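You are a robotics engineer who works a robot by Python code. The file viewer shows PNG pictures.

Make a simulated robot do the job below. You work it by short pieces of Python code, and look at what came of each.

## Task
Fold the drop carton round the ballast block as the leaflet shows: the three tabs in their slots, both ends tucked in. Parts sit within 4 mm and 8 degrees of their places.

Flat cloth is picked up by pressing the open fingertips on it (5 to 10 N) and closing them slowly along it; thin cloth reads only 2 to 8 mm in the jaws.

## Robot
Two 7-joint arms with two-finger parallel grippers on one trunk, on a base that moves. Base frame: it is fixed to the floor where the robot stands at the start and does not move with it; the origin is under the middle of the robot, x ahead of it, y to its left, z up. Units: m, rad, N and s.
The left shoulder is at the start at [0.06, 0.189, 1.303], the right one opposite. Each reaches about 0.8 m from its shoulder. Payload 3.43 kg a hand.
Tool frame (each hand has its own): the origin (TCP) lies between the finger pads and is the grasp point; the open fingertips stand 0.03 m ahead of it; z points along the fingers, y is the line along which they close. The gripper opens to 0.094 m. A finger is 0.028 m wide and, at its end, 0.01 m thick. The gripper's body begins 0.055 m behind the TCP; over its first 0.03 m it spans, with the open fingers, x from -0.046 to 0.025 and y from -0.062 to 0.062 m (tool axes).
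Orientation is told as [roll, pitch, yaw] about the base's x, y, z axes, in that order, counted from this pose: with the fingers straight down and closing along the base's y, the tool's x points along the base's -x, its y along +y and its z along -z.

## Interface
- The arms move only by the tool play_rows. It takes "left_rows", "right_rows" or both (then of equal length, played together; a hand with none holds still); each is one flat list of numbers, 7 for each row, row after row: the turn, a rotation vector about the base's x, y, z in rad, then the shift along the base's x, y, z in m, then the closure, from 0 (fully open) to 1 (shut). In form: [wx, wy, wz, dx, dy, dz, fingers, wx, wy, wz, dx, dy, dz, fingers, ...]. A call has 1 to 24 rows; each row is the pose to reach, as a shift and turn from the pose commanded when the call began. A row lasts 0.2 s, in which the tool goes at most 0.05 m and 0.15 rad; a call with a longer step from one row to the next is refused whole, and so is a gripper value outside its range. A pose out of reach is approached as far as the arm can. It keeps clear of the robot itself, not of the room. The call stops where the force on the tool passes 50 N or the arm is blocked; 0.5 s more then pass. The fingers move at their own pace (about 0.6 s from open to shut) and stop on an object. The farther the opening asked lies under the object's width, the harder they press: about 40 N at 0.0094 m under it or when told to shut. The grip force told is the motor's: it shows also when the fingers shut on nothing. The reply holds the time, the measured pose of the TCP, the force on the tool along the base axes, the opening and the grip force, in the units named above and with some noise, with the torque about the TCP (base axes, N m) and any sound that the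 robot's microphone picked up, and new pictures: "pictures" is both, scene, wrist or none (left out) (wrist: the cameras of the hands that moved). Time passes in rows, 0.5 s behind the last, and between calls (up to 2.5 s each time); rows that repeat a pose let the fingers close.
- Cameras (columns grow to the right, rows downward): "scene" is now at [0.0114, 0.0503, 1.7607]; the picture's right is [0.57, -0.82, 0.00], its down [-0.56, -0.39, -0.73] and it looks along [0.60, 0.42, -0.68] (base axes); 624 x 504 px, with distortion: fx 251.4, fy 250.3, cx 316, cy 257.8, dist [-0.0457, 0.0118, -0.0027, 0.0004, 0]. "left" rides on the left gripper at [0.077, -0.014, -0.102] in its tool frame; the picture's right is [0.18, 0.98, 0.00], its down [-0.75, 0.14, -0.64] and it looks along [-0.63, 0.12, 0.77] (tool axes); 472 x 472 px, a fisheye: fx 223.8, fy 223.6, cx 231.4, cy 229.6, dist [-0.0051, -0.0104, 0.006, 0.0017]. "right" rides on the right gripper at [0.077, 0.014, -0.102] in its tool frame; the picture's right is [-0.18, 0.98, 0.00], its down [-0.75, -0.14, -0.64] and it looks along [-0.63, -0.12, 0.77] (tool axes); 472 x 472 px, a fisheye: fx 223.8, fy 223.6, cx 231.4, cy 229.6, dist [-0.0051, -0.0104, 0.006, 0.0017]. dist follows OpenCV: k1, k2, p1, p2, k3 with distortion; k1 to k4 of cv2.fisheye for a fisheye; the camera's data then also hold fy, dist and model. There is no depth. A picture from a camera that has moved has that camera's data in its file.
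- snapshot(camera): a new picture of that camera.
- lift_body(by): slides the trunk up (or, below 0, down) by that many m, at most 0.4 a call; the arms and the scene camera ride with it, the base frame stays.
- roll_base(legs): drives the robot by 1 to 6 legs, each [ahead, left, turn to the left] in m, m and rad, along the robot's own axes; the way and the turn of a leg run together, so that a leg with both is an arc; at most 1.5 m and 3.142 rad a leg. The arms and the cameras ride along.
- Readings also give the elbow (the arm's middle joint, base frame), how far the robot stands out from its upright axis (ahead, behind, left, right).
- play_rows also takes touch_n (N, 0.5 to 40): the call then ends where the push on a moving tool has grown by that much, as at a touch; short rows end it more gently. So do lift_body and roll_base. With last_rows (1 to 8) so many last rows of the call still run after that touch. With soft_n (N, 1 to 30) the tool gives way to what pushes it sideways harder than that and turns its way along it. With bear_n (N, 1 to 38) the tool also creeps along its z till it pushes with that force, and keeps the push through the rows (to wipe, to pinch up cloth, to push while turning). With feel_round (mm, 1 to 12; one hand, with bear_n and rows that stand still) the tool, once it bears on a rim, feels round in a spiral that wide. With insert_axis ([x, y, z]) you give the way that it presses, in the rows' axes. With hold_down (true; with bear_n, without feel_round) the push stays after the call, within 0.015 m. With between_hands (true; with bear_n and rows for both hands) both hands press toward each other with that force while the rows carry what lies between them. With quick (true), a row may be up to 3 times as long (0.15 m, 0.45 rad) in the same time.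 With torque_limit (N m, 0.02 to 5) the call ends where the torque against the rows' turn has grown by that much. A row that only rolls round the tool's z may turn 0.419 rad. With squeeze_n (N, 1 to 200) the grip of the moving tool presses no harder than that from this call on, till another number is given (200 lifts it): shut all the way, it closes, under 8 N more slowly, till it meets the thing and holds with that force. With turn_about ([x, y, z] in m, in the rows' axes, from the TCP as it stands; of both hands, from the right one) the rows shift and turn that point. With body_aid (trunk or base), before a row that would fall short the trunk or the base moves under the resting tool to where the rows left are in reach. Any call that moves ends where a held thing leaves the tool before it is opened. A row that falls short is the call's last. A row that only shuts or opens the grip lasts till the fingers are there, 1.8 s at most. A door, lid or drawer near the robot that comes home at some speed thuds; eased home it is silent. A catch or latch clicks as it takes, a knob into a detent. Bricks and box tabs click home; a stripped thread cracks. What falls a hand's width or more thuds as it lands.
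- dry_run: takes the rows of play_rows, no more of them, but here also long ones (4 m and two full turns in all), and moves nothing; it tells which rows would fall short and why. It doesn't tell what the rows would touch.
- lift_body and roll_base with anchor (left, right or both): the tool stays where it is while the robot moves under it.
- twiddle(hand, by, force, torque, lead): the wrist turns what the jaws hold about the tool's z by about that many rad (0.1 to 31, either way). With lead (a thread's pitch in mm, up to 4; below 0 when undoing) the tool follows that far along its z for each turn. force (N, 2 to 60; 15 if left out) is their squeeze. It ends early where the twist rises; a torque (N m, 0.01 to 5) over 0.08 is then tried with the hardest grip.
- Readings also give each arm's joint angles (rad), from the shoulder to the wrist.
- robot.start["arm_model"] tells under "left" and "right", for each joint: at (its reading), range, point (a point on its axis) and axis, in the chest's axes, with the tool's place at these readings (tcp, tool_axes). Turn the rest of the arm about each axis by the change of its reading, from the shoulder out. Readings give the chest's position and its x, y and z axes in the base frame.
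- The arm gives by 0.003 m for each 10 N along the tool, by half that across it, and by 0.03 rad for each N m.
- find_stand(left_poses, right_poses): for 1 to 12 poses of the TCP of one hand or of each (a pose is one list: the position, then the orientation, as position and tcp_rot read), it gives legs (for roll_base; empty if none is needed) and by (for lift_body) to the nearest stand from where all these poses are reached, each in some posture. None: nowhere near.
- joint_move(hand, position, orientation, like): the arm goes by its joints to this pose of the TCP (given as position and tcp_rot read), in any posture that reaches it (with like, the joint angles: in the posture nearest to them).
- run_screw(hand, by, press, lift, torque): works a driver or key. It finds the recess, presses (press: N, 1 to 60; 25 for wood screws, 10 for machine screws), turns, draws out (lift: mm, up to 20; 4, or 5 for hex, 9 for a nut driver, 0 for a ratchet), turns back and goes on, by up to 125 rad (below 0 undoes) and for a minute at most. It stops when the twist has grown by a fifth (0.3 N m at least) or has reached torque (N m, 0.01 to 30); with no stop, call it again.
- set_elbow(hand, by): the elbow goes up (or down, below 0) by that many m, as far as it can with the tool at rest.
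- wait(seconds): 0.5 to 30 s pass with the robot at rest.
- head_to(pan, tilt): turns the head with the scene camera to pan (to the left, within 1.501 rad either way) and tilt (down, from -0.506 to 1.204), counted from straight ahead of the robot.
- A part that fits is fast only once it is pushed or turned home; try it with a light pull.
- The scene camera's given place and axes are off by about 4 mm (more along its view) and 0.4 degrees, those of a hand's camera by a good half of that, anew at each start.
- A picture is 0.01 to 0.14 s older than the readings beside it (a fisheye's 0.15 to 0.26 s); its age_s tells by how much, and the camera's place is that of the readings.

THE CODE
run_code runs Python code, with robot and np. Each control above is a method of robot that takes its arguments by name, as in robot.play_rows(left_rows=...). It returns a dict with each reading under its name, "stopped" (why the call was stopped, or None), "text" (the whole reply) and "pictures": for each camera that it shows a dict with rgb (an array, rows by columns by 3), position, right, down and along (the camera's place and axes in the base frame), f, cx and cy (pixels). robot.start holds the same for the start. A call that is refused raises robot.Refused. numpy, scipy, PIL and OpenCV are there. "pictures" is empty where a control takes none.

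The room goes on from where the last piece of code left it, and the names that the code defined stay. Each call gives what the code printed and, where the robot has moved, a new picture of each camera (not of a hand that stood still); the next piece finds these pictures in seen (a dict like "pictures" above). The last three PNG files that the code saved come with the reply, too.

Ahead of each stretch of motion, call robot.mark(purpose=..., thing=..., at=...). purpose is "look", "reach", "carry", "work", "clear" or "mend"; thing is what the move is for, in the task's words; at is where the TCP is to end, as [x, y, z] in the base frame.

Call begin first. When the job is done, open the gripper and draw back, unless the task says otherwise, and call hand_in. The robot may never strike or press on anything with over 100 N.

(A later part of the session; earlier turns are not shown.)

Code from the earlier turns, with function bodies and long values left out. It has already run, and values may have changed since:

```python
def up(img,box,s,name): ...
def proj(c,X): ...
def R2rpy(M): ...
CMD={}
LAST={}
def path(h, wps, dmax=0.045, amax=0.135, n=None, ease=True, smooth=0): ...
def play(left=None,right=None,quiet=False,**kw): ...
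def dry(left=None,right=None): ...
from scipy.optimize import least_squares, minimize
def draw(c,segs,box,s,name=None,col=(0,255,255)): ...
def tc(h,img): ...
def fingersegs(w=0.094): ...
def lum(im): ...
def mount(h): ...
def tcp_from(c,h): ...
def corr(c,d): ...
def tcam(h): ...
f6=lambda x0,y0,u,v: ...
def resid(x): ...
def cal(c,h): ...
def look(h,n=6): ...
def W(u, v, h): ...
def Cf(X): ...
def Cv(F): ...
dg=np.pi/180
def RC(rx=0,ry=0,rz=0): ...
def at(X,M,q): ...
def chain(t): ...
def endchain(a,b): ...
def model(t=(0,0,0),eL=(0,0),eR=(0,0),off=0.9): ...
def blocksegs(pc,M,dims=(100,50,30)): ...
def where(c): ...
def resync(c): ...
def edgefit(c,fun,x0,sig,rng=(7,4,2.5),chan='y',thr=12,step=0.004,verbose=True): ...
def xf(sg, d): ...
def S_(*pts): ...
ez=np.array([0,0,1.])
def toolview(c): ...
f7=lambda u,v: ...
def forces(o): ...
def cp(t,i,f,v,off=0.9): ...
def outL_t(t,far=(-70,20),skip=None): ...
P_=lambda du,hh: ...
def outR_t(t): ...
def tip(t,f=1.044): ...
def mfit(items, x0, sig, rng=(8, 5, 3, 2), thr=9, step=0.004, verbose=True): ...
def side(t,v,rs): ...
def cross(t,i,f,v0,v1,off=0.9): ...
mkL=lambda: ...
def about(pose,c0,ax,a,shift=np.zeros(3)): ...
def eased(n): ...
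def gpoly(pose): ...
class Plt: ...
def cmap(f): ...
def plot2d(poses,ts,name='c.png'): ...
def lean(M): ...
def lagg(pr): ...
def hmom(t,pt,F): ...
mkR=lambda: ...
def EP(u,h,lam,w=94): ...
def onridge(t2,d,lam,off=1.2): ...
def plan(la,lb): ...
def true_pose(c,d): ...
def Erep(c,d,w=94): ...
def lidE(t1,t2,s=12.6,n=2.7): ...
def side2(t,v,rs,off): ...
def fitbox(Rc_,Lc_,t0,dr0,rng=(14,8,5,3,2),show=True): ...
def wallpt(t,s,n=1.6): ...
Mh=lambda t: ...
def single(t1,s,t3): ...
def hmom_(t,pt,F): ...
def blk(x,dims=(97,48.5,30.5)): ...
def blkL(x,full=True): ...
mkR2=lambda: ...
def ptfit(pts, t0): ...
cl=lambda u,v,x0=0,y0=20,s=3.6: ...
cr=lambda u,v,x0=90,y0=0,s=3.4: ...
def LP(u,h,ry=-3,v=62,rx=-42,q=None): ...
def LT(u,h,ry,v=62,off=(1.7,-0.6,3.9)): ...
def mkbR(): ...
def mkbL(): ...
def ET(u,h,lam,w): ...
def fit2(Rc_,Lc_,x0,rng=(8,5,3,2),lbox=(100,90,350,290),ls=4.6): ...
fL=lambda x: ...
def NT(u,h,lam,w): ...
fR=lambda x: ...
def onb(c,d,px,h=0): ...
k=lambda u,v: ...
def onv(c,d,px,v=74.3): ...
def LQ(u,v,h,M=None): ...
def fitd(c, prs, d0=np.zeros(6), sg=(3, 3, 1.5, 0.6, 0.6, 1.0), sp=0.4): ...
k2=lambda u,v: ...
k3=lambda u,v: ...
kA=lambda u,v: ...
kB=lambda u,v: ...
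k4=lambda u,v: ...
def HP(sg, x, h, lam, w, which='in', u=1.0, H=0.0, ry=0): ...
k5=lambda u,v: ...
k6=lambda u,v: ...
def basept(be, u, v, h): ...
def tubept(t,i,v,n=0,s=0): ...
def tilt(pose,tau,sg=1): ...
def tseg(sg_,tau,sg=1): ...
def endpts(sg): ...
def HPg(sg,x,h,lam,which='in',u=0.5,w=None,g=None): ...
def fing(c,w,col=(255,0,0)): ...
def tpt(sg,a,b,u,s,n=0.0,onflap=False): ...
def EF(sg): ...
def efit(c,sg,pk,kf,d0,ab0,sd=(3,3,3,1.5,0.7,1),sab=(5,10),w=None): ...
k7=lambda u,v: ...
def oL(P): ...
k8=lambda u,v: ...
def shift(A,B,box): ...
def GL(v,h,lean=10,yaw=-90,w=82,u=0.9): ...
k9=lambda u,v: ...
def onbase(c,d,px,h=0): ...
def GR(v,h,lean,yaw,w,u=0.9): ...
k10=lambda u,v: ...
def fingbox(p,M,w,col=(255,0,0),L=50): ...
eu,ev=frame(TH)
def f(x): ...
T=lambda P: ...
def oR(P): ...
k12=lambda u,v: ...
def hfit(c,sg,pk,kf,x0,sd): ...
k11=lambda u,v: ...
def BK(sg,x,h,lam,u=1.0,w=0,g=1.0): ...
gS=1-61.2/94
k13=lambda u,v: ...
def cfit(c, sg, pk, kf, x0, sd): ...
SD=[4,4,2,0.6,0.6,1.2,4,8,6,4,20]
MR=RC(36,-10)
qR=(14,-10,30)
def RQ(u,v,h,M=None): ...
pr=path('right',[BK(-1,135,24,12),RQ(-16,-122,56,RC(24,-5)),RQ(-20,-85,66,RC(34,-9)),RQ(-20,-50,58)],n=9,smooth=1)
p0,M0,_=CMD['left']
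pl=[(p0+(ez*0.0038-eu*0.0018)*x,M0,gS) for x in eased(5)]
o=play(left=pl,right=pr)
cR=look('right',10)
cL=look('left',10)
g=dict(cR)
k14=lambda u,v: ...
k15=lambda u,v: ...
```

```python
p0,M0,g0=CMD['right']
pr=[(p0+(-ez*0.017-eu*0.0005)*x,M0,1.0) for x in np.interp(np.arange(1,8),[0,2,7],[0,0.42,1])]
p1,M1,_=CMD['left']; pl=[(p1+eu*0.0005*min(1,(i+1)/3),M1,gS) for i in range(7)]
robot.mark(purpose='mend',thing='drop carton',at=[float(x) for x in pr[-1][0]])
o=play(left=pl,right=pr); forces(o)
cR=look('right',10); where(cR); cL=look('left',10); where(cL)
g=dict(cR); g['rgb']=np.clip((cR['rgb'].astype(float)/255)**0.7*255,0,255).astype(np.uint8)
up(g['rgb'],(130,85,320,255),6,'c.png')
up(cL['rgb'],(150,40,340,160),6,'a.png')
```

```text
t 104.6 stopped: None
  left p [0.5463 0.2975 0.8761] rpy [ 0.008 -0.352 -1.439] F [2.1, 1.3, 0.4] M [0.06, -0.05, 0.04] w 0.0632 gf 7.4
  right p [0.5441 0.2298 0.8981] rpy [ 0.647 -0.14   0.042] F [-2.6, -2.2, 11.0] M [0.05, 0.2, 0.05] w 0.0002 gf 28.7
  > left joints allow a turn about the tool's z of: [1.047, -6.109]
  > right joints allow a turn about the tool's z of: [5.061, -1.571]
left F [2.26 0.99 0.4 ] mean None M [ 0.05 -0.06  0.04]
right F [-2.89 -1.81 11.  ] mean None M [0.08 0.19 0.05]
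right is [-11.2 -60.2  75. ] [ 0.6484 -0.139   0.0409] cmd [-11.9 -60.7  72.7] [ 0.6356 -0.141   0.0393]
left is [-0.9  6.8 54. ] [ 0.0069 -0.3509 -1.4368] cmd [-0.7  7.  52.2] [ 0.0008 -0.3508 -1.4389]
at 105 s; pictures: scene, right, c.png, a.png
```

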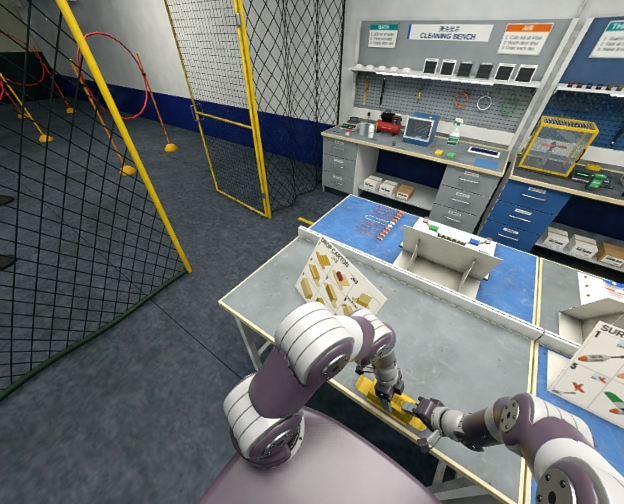

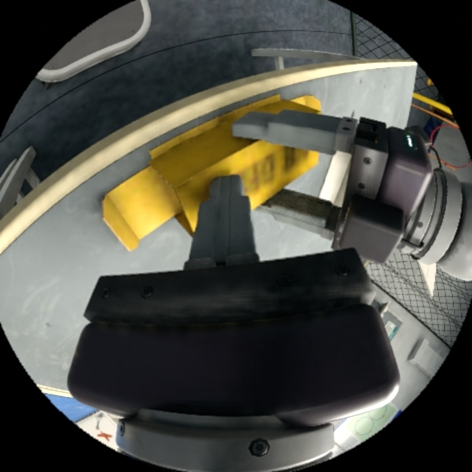

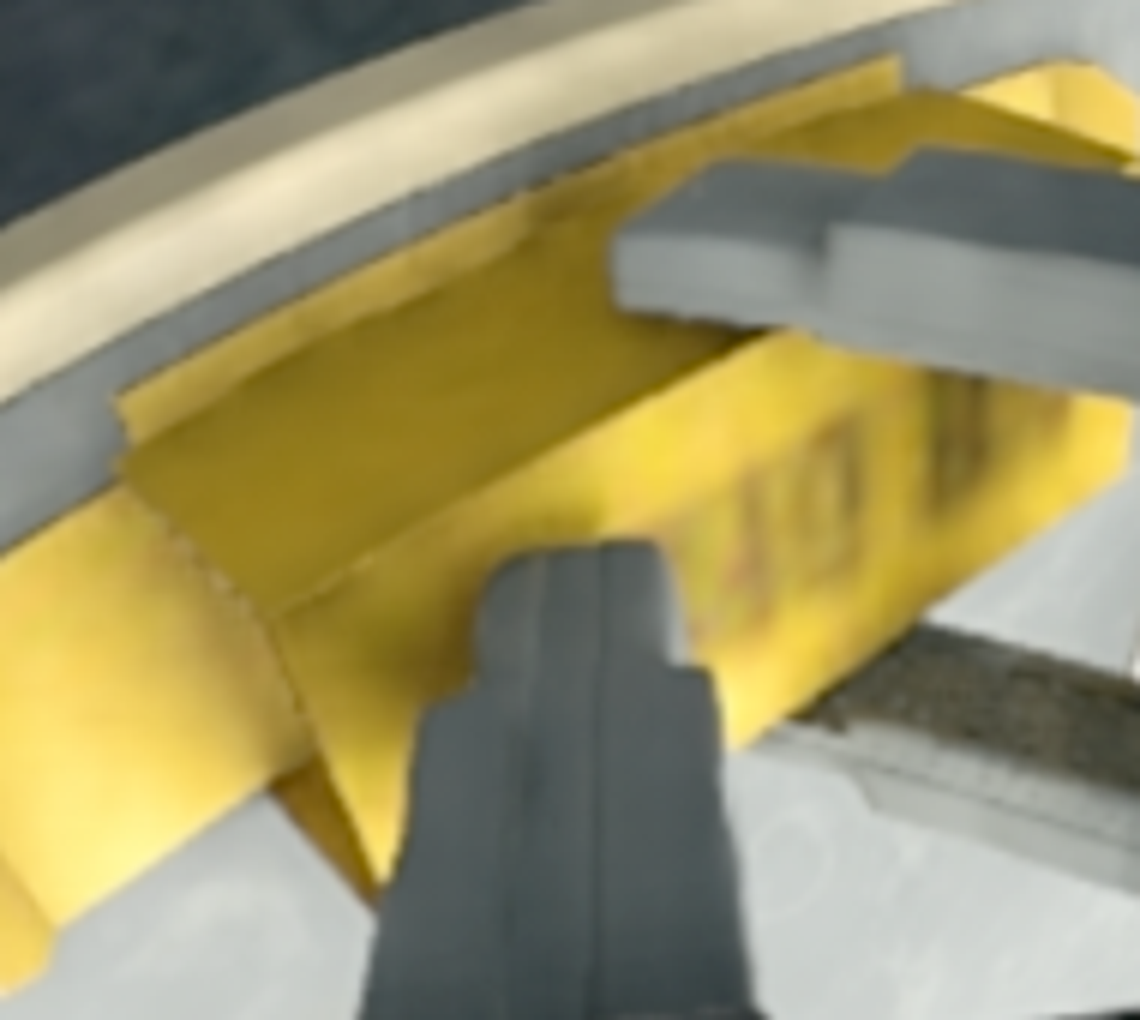

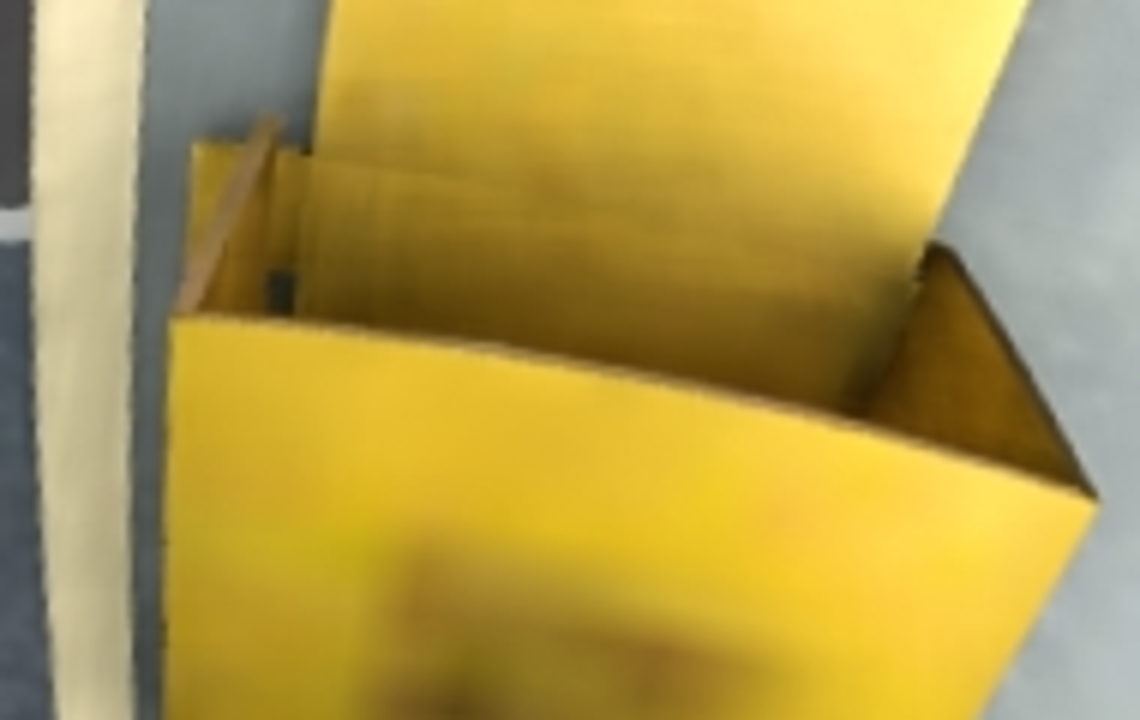

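```python
p0,M0,g0=CMD['right']; p1,M1,_=CMD['left']; gS2=1-58.0/94
pl=[(p1,M1,gS2)]*4
pr=[(p0-ez*d_*1e-3,M0,1.0) for d_ in (0,0.5,1.3,2.0)]
robot.mark(purpose='mend',thing='drop carton',at=[float(x) for x in pr[-1][0]])
o=play(left=pl,right=pr); forces(o)
cR=look('right',10); where(cR); cL=look('left',10); where(cL)
g=dict(cR); g['rgb']=np.clip((cR['rgb'].astype(float)/255)**0.7*255,0,255).astype(np.uint8)
up(g['rgb'],(130,85,320,255),6,'c.png')
up(cL['rgb'],(150,40,340,160),6,'a.png')
```

```text
t 105.8 stopped: None
  left p [0.5461 0.2976 0.8763] rpy [ 0.002 -0.354 -1.437] F [2.7, -0.2, 1.2] M [-0.06, 0.06, 0.01] w 0.0625 gf 17.6
  right p [0.543  0.2301 0.8978] rpy [ 0.649 -0.14   0.041] F [-1.1, -0.4, 13.9] M [0.16, 0.18, 0.01] w 0.0002 gf 28.4
  > left joints allow a turn about the tool's z of: [1.047, -6.109]
  > right joints allow a turn about the tool's z of: [5.061, -1.571]
left F [ 2.64 -0.58  1.2 ] mean None M [-0.05  0.07  0.01]
right F [-1.15 -0.24 13.9 ] mean None M [0.18 0.16 0.01]
right is [-12.5 -59.9  74.1] [ 0.65   -0.1384  0.0414] cmd [-11.9 -60.7  70.7] [ 0.6356 -0.141   0.0393]
left is [-0.3  5.4 54.1] [ 0.0023 -0.3538 -1.4361] cmd [-0.7  7.  52.2] [ 0.0008 -0.3508 -1.4389]
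at 106 s; pictures: scene, c.png, a.png
```

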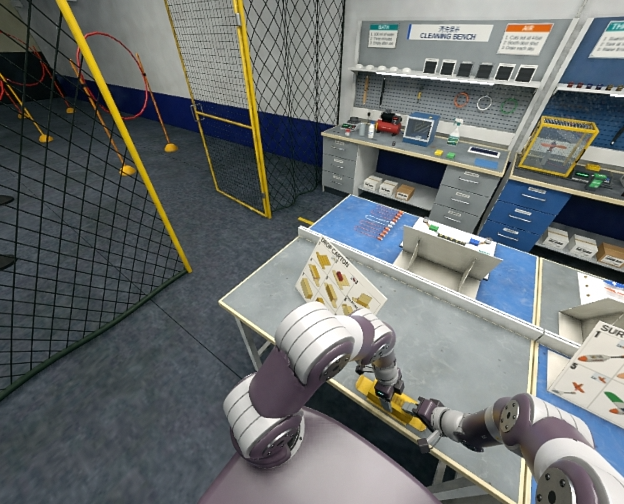

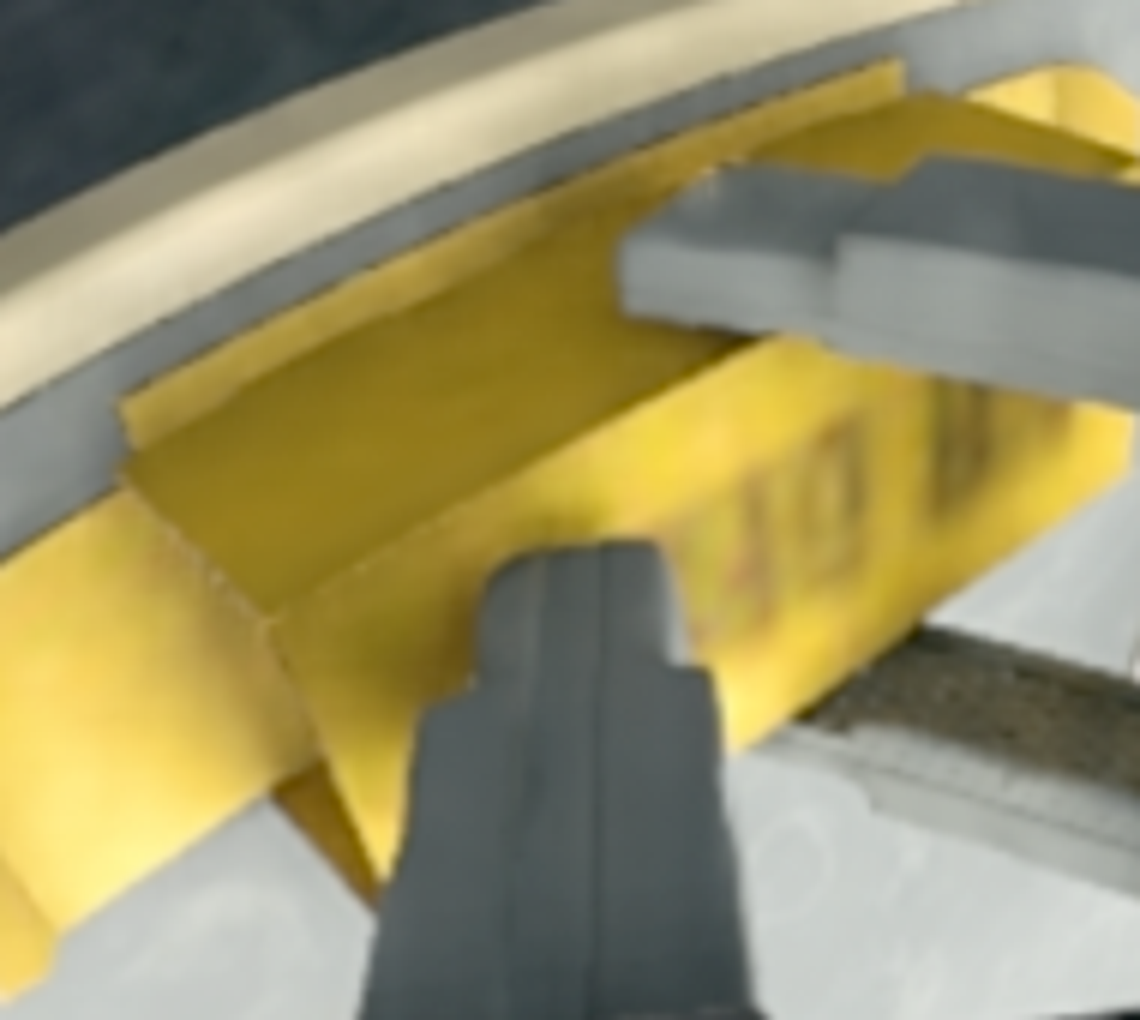

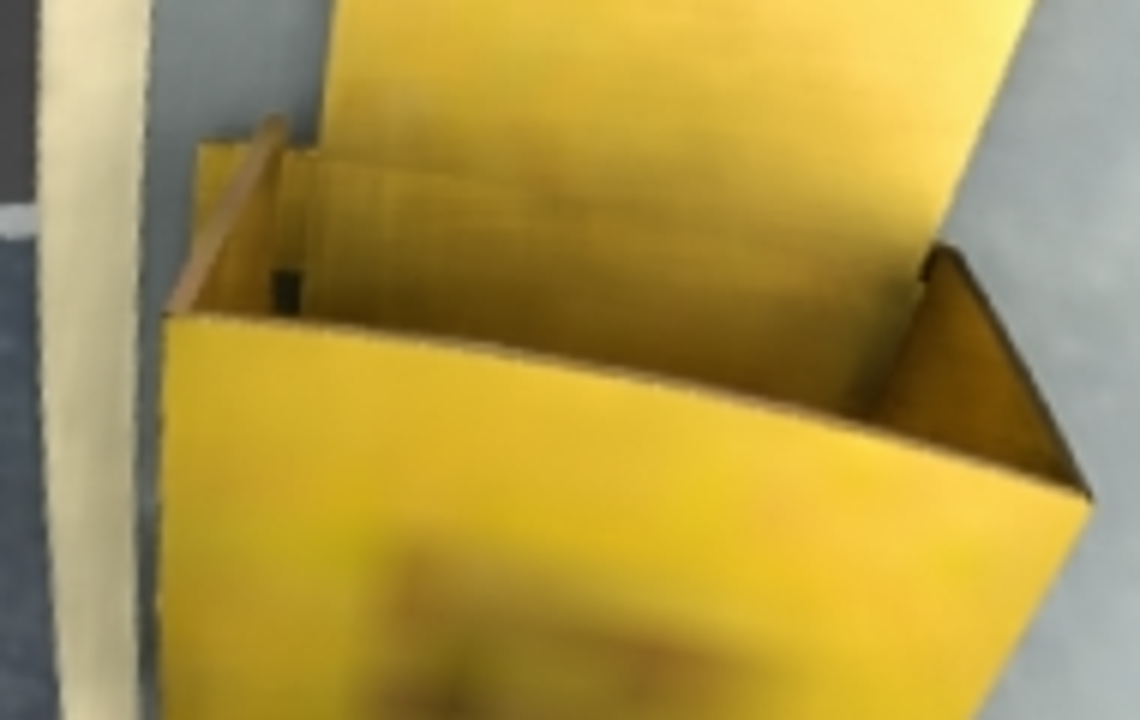

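```python
p0,M0,g0=CMD['right']; p1,M1,_=CMD['left']
dzr=(1.2,2.4,3.3,3.6,2.4,0.8,-0.6)
pr=[(p0+ez*d_*1e-3+eu*0.0006*min(1,(i+1)/3),M0,1.0) for i,d_ in enumerate(dzr)]
pl=[(p1+eu*0.0009*min(1,(i+1)/3)-ez*0.0008*min(1,(i+1)/4),M1,gS2) for i in range(7)]
robot.mark(purpose='mend',thing='drop carton',at=[float(x) for x in pr[-1][0]])
o=play(left=pl,right=pr); forces(o)
cR=look('right',10); where(cR); cL=look('left',10); where(cL)
g=dict(cR); g['rgb']=np.clip((cR['rgb'].astype(float)/255)**0.7*255,0,255).astype(np.uint8)
up(g['rgb'],(130,85,320,255),6,'c.png')
up(cL['rgb'],(150,40,340,160),6,'a.png')
```

```text
t 107.3 stopped: None
  left p [0.5466 0.2981 0.8758] rpy [ 0.002 -0.354 -1.437] F [-0.5, -1.7, 4.4] M [-0.12, -0.15, 0.09] w 0.0626 gf 16.9
  right p [0.5431 0.2295 0.8987] rpy [ 0.653 -0.142  0.041] F [-2.3, 2.4, 14.3] M [0.21, 0.22, 0.05] w 0.0002 gf 28.6
  > left joints allow a turn about the tool's z of: [1.047, -6.109]
  > right joints allow a turn about the tool's z of: [5.061, -1.571]
left F [-0.74 -1.61  4.4 ] mean None M [-0.14 -0.13  0.09]
right F [-1.94  2.7  14.3 ] mean None M [0.24 0.19 0.05]
right is [-11.9 -60.   73.9] [ 0.6526 -0.139   0.0408] cmd [-11.3 -60.7  70.1] [ 0.6356 -0.141   0.0393]
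left is [-0.9  5.6 53.8] [-0.0004 -0.3541 -1.4346] cmd [ 0.2  7.  51.4] [ 0.0008 -0.3508 -1.4389]
at 107 s; pictures: scene, c.png, a.png
```

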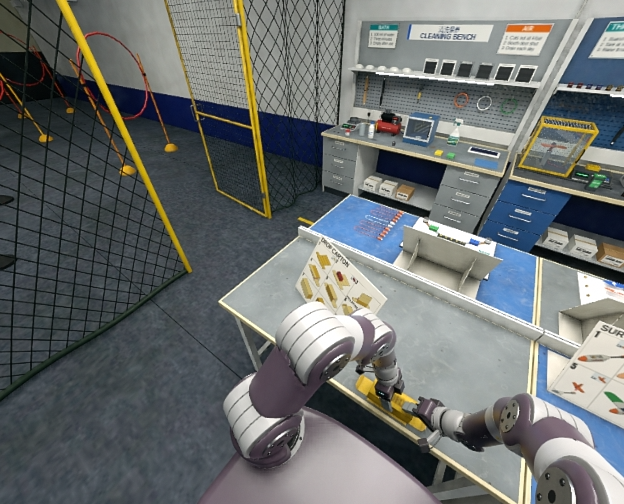

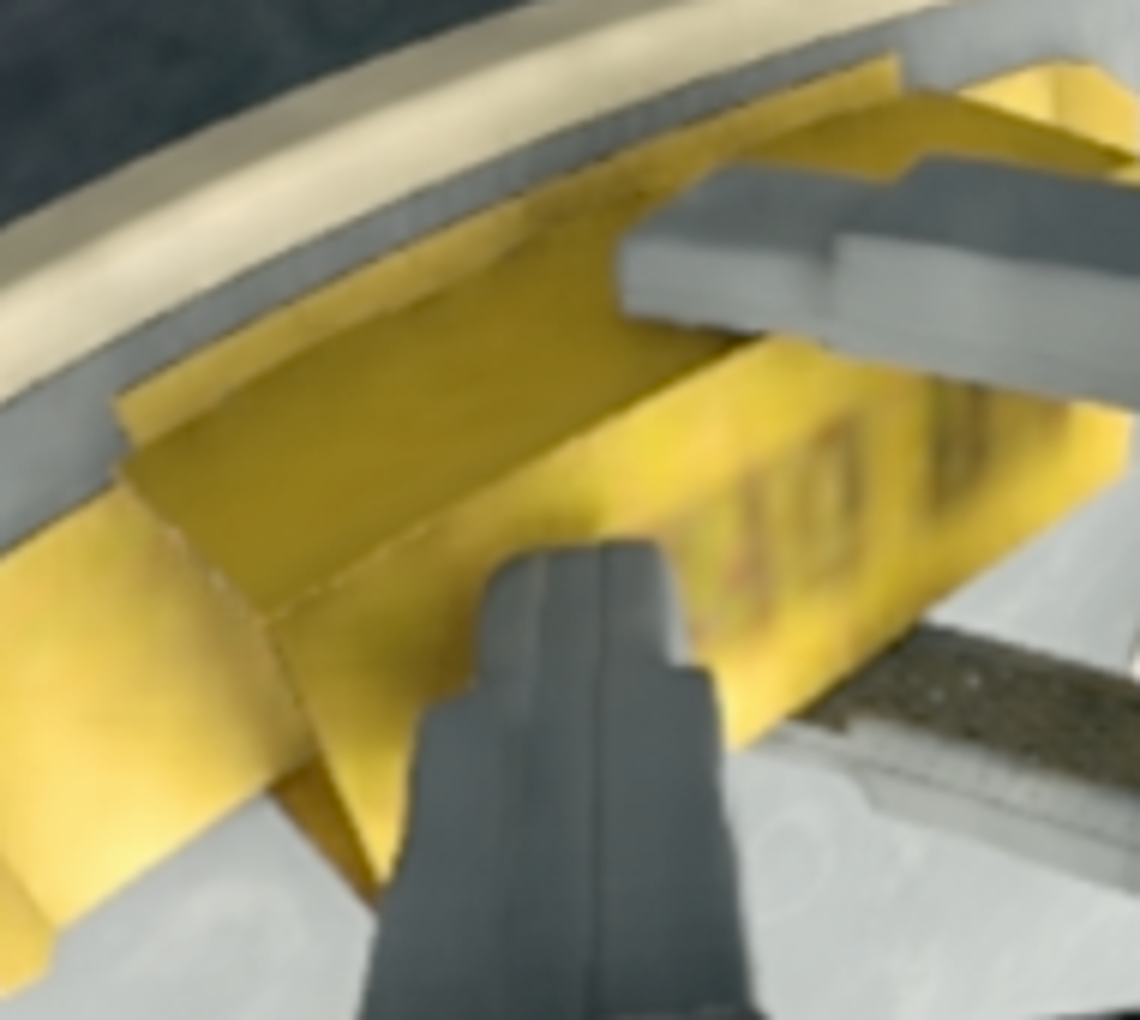

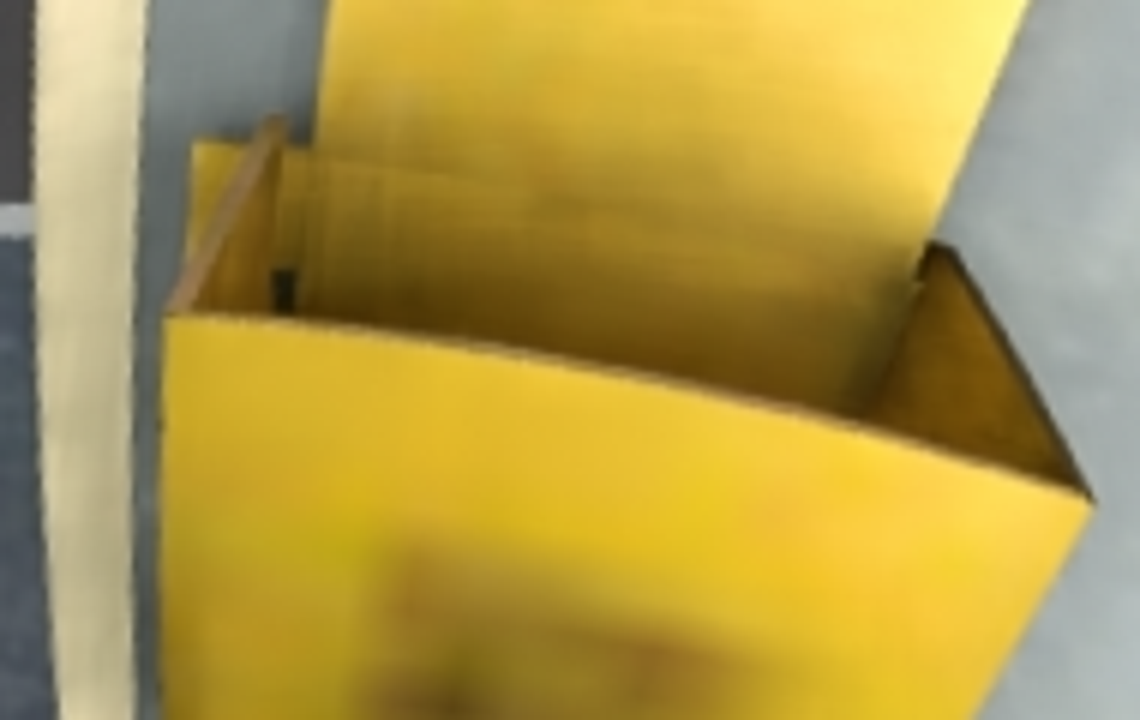

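```python
p0,M0,g0=CMD['right']; p1,M1,_=CMD['left']; gO=1-68/94; gS3=1-58.3/94
p2=p1+ez*0.0065-eu*0.0003
pl=[(p1+ez*0.002,M1,gO),(p2,M1,gO),(p2,M1,gS3),(p2,M1,gS3),(p2,M1,gS3),(p2,M1,gS3),(p2-ez*0.0005,M1,gS3),(p2-ez*0.001,M1,gS3),(p2-ez*0.0012,M1,gS3)]
pr=[(p0+ez*d_*1e-3,M0,1.0) for d_ in (0,0,0.5,1.8,3.0,3.4,2.0,0.3,-1.0)]
robot.mark(purpose='mend',thing='drop carton',at=[float(x) for x in pr[-1][0]])
o=play(left=pl,right=pr); forces(o)
cR=look('right',10); where(cR); cL=look('left',10); where(cL)
g=dict(cR); g['rgb']=np.clip((cR['rgb'].astype(float)/255)**0.7*255,0,255).astype(np.uint8)
up(g['rgb'],(130,85,320,255),6,'c.png')
up(cL['rgb'],(150,40,340,160),6,'a.png')
```

```text
t 109.7 stopped: None
  left p [0.5469 0.2991 0.8808] rpy [-0.001 -0.353 -1.443] F [2.2, -0.1, 0.8] M [0.05, 0.05, 0.12] w 0.061 gf 10.0
  right p [0.5434 0.2285 0.8968] rpy [ 0.653 -0.138  0.044] F [-3.2, 2.2, 14.7] M [0.21, 0.21, 0.01] w 0.0002 gf 28.9
  > left joints allow a turn about the tool's z of: [1.047, -6.109]
  > right joints allow a turn about the tool's z of: [5.061, -1.571]
  > heard: click, click, click
left F [ 2.16 -0.41  0.8 ] mean None M [0.06 0.04 0.12]
right F [-2.85  2.63 14.7 ] mean None M [0.24 0.18 0.01]
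right is [-11.6 -61.2  73.2] [ 0.6532 -0.1397  0.0415] cmd [-11.3 -60.7  69.1] [ 0.6356 -0.141   0.0393]
left is [ 0.2  6.1 58.5] [-0.0008 -0.353  -1.4388] cmd [-0.1  7.  56.7] [ 0.0008 -0.3508 -1.4389]
at 110 s; pictures: scene, left, c.png, a.png
```

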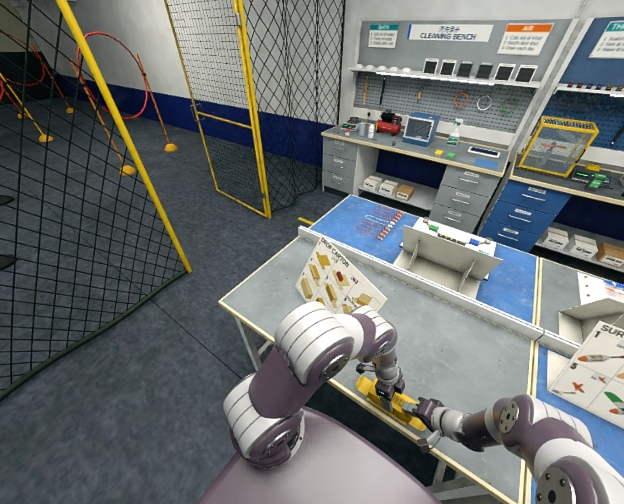

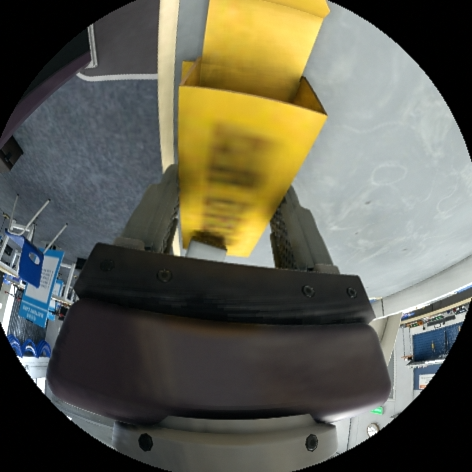

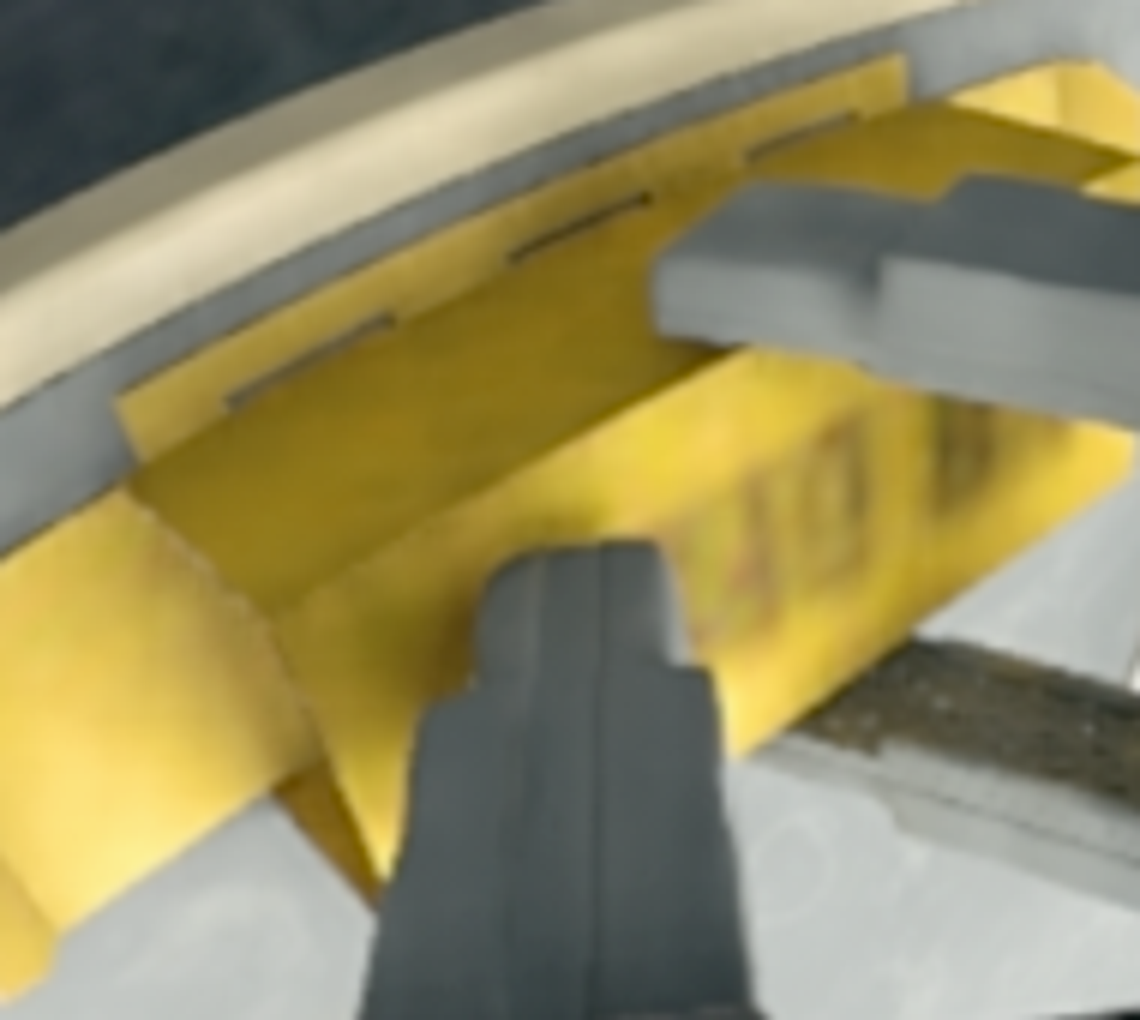

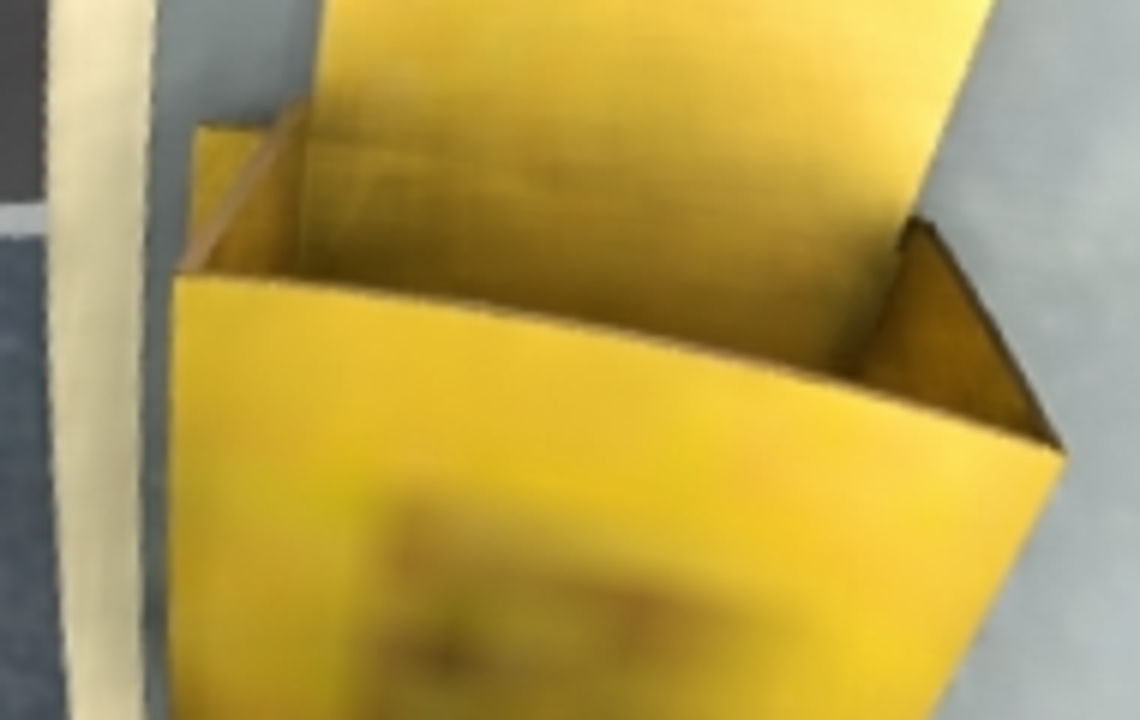

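```python
xr_=cfit(cR,-1,dict(lipN=(113,403),lipF=(905,55),s1=(230,410),s2=(394,322),s3=(511,265),foot=(122,483),ridge=(268,622),back=(377,912),hinge=(270,793),c2=(57,935)),k14,[0,0,0,0,0,0,0,0,0,0,50],[4,4,2,0.6,0.6,1.2,4,8,6,2,5])
xl_=cfit(cL,1,dict(lipN=(196,127),f1=(312,138),foot=(297,102),ridge=(177,273),back=(1066,455),hinge=(920,218)),k15,[0,0,0,0,0,0,0,0,0,0,50],[4,4,2,0.6,0.6,1.2,4,8,6,2,5])
up(cL['rgb'],(170,45,230,105),16,'a.png')
up(g['rgb'],(140,110,230,180),12,'b.png')
```

```text
d [-0.6 -0.4 -1.   2.2  0.3  0.4] walls [-15.2  15.8  -5.1] a,b [ 3.5 48.7] res [-0.5  0.2  1.5 -0.4 -1.4  0.5 -1.5  0.9 -0.5  0.4  0.8 -0.4  0.8 -0.8  0.5  0.5 -0.7  0.1  0.8 -0.8]
hinge,back,ridge,foot [[31.3, -0.5], [20.0, 43.6], [-39.1, 60.8], [-35.1, 15.7]]
tip [   1.4 -125.6   10. ] crease [   1.2 -112.8   -3.7] hinge [  0.9 -70.5  -4.7]
finger back edge [ -6.5 -35.3  55.7]
d [-2.1 -2.5 -1.8 -0.4 -0.2 -0.2] walls [1.9 0.5 0.6] a,b [ 0. 50.] res [ 0.1  0.2 -0.5 -0.2  0.  -0.5  0.1  0.3 -0.1 -0.3  0.3  0.5]
hinge,back,ridge,foot [[31.3, -0.5], [33.5, 45.2], [-27.9, 46.2], [-28.3, 1.0]]
tip [ -0.7 122.9  10.1] crease [ -0.7 110.   -3.5] hinge [-0.9 67.7 -3.2]
finger back edge [-40.5  -3.8  30.3]
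at 110 s; pictures: a.png, b.png
```

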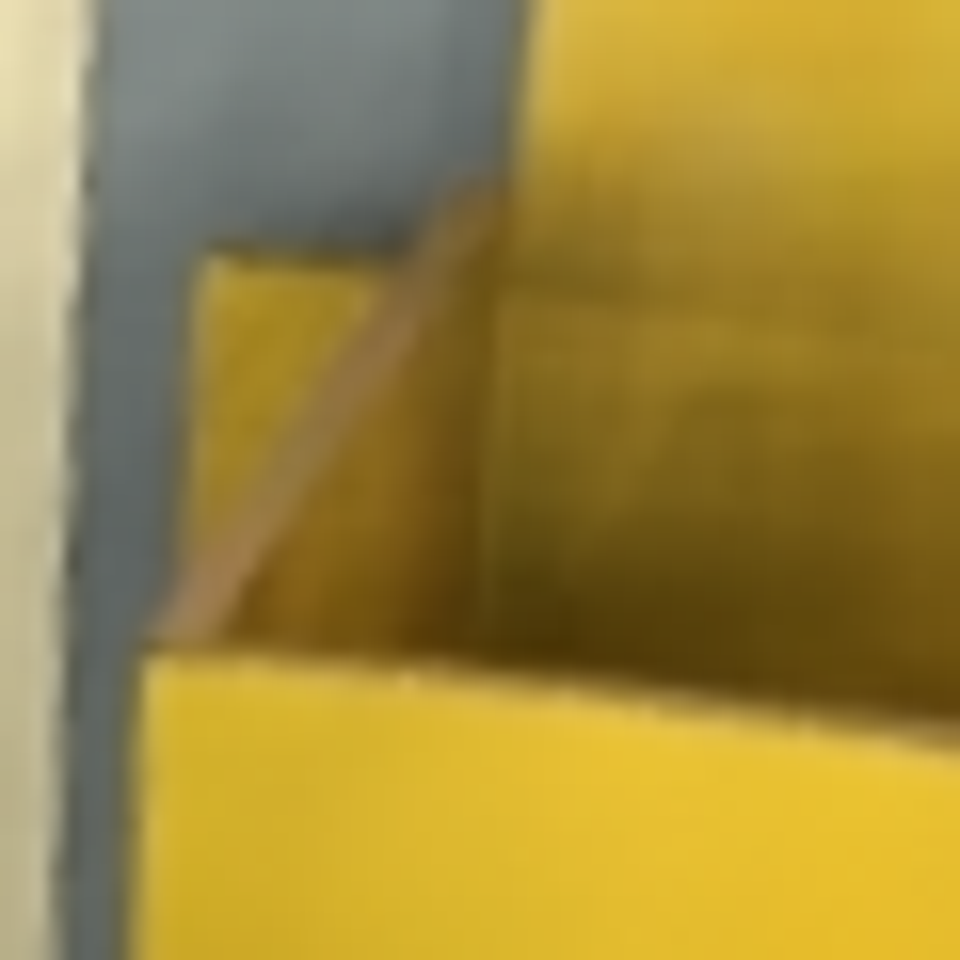

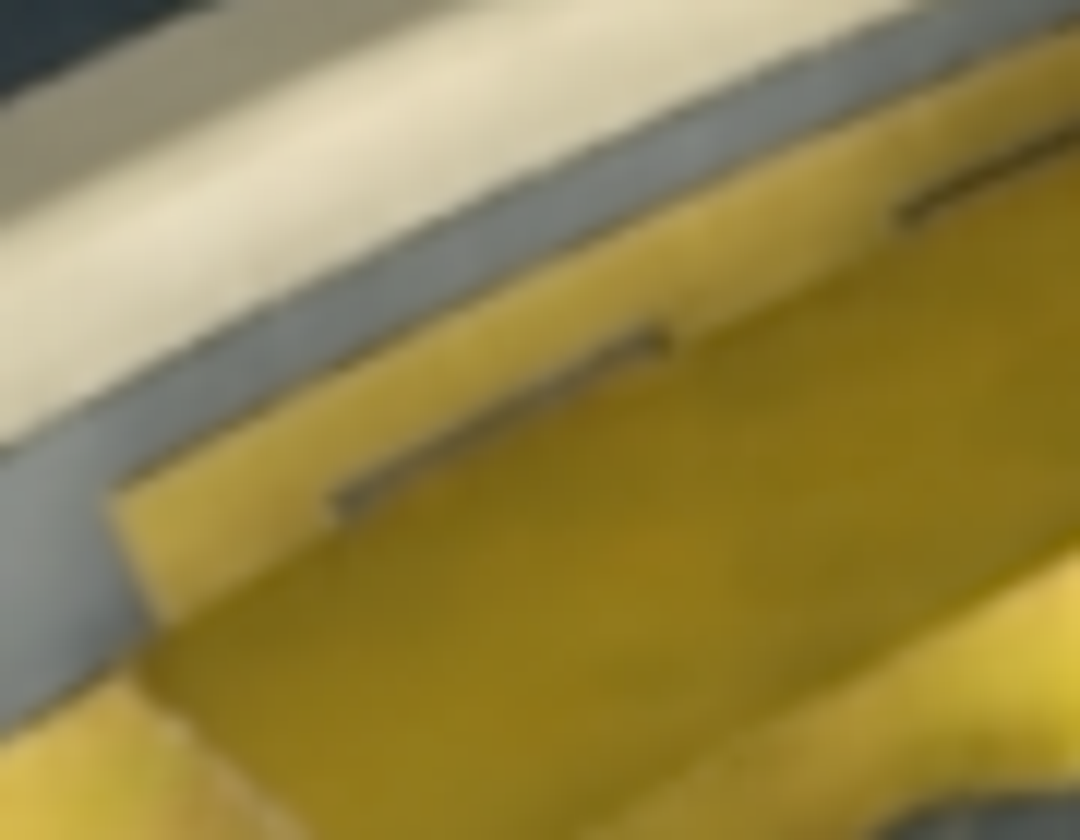

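```python
p1,M1,_=CMD['left']; g80=1-78/94
keep=list(CMD['left'])
pl0=[(p1+ez*0.001,M1,g80)]; CMD['left']=list(pl0[-1])
pl=path('left',[GL(30,54,19,-90,78),GL(70,64,16,-72,78),GL(122,56,12,-38,78),BK(1,133,22,8.5),BK(1,132,5,8)],dmax=0.03,amax=0.14,n=17,smooth=1); CMD['left']=keep
pl=pl0+[(p,M,g80 if i<5 else 1.0) for i,(p,M,g) in enumerate(pl)]
p0,M0,_=CMD['right']
dzr=np.interp(np.arange(len(pl)),[0,2,6,11,15,17],[0,0,3.9,3.9,1.2,1.2])
pr=[(p0+ez*d_*1e-3,M0,1.0) for d_ in dzr]
for i,(p,M,g) in enumerate(pl): print(i,Cf(p+M[:,2]*0.03).round(0),R2rpy(M).round(2),round(g,2))
dry(left=pl,right=pr)
```

```text
0 [-0. -3. 30.] [ 0.   -0.35 -1.44] 0.17
1 [-0.  2. 33.] [ 0.   -0.35 -1.44] 0.17
2 [ 0. 12. 41.] [ 0.   -0.34 -1.43] 0.17
3 [ 1. 28. 51.] [ 0.   -0.33 -1.43] 0.17
4 [ 1. 45. 58.] [-0.04 -0.31 -1.3 ] 0.17
5 [ 1. 62. 61.] [-0.07 -0.28 -1.16] 0.17
6 [ 1. 76. 62.] [-0.1  -0.25 -1.03] 1.0
7 [ 1. 88. 61.] [-0.13 -0.22 -0.89] 1.0
8 [  1. 100.  59.] [-0.14 -0.19 -0.75] 1.0
9 [  1. 112.  57.] [-0.16 -0.16 -0.62] 1.0
10 [  1. 121.  54.] [-0.17 -0.12 -0.49] 1.0
11 [  1. 127.  48.] [-0.17 -0.1  -0.35] 1.0
12 [  1. 131.  40.] [-0.17 -0.07 -0.22] 1.0
13 [  1. 136.  33.] [-0.16 -0.04 -0.09] 1.0
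14 [  1. 139.  26.] [-0.16 -0.02  0.04] 1.0
15 [  1. 142.  19.] [-0.15 -0.    0.14] 1.0
16 [  1. 142.  10.] [-0.14  0.    0.14] 1.0
17 [  1. 142.   4.] [-0.14  0.    0.14] 1.0
every row is in reach
at 110 s; pictures: scene
```

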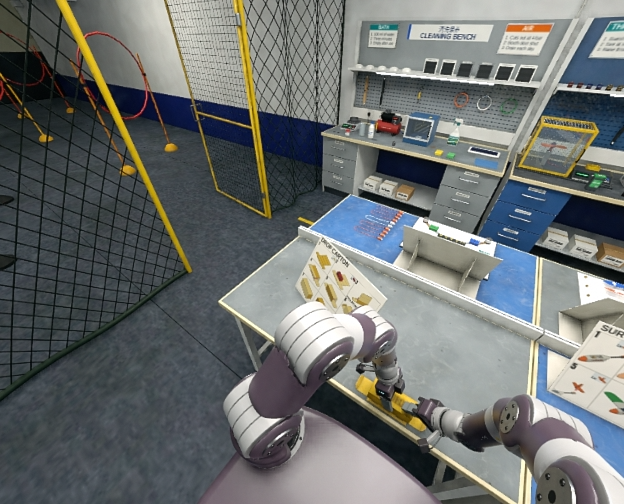

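```python
robot.mark(purpose='reach',thing='drop carton',at=[float(x) for x in pl[-1][0]])
o=play(left=pl,right=pr); forces(o)
cL=look('left',10); cR=look('right',10); where(cL); where(cR)
draw(cL,model((90,90,90),eL=(0,47)),(70,95,260,265),6,'a.png')
g=np.clip((cL['rgb'].astype(float)/255)**0.8*255,0,255).astype(np.uint8); up(g,(70,95,260,265),6,'b.png')
g=np.clip((cR['rgb'].astype(float)/255)**0.7*255,0,255).astype(np.uint8); up(g,(130,85,320,255),6,'c.png')
```

```text
t 113.8 stopped: None
  left p [0.5264 0.4371 0.8564] rpy [-0.142 -0.003  0.137] F [-0.3, 0.6, 0.6] M [0.0, -0.02, 0.0] w 0.0 gf 31.1
  right p [0.5438 0.2285 0.8973] rpy [ 0.649 -0.14   0.043] F [-3.3, 0.3, 12.5] M [0.16, 0.19, 0.05] w 0.0002 gf 28.6
  > left joints allow a turn about the tool's z of: [2.618, -5.236]
  > right joints allow a turn about the tool's z of: [5.061, -1.571]
left F [-0.21  0.64  0.6 ] mean None M [-0.   -0.02  0.  ]
right F [-3.22  0.77 12.5 ] mean None M [0.19 0.17 0.05]
left is [  1.9 146.8  34.3] [-0.1409 -0.0034  0.1379] cmd [  1.  146.1  33.3] [-0.1396  0.      0.1426]
right is [-11.9 -60.9  73.5] [ 0.6481 -0.1386  0.0436] cmd [-11.3 -60.7  70.3] [ 0.6356 -0.141   0.0393]
at 114 s; pictures: scene, left, a.png, b.png, c.png
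```

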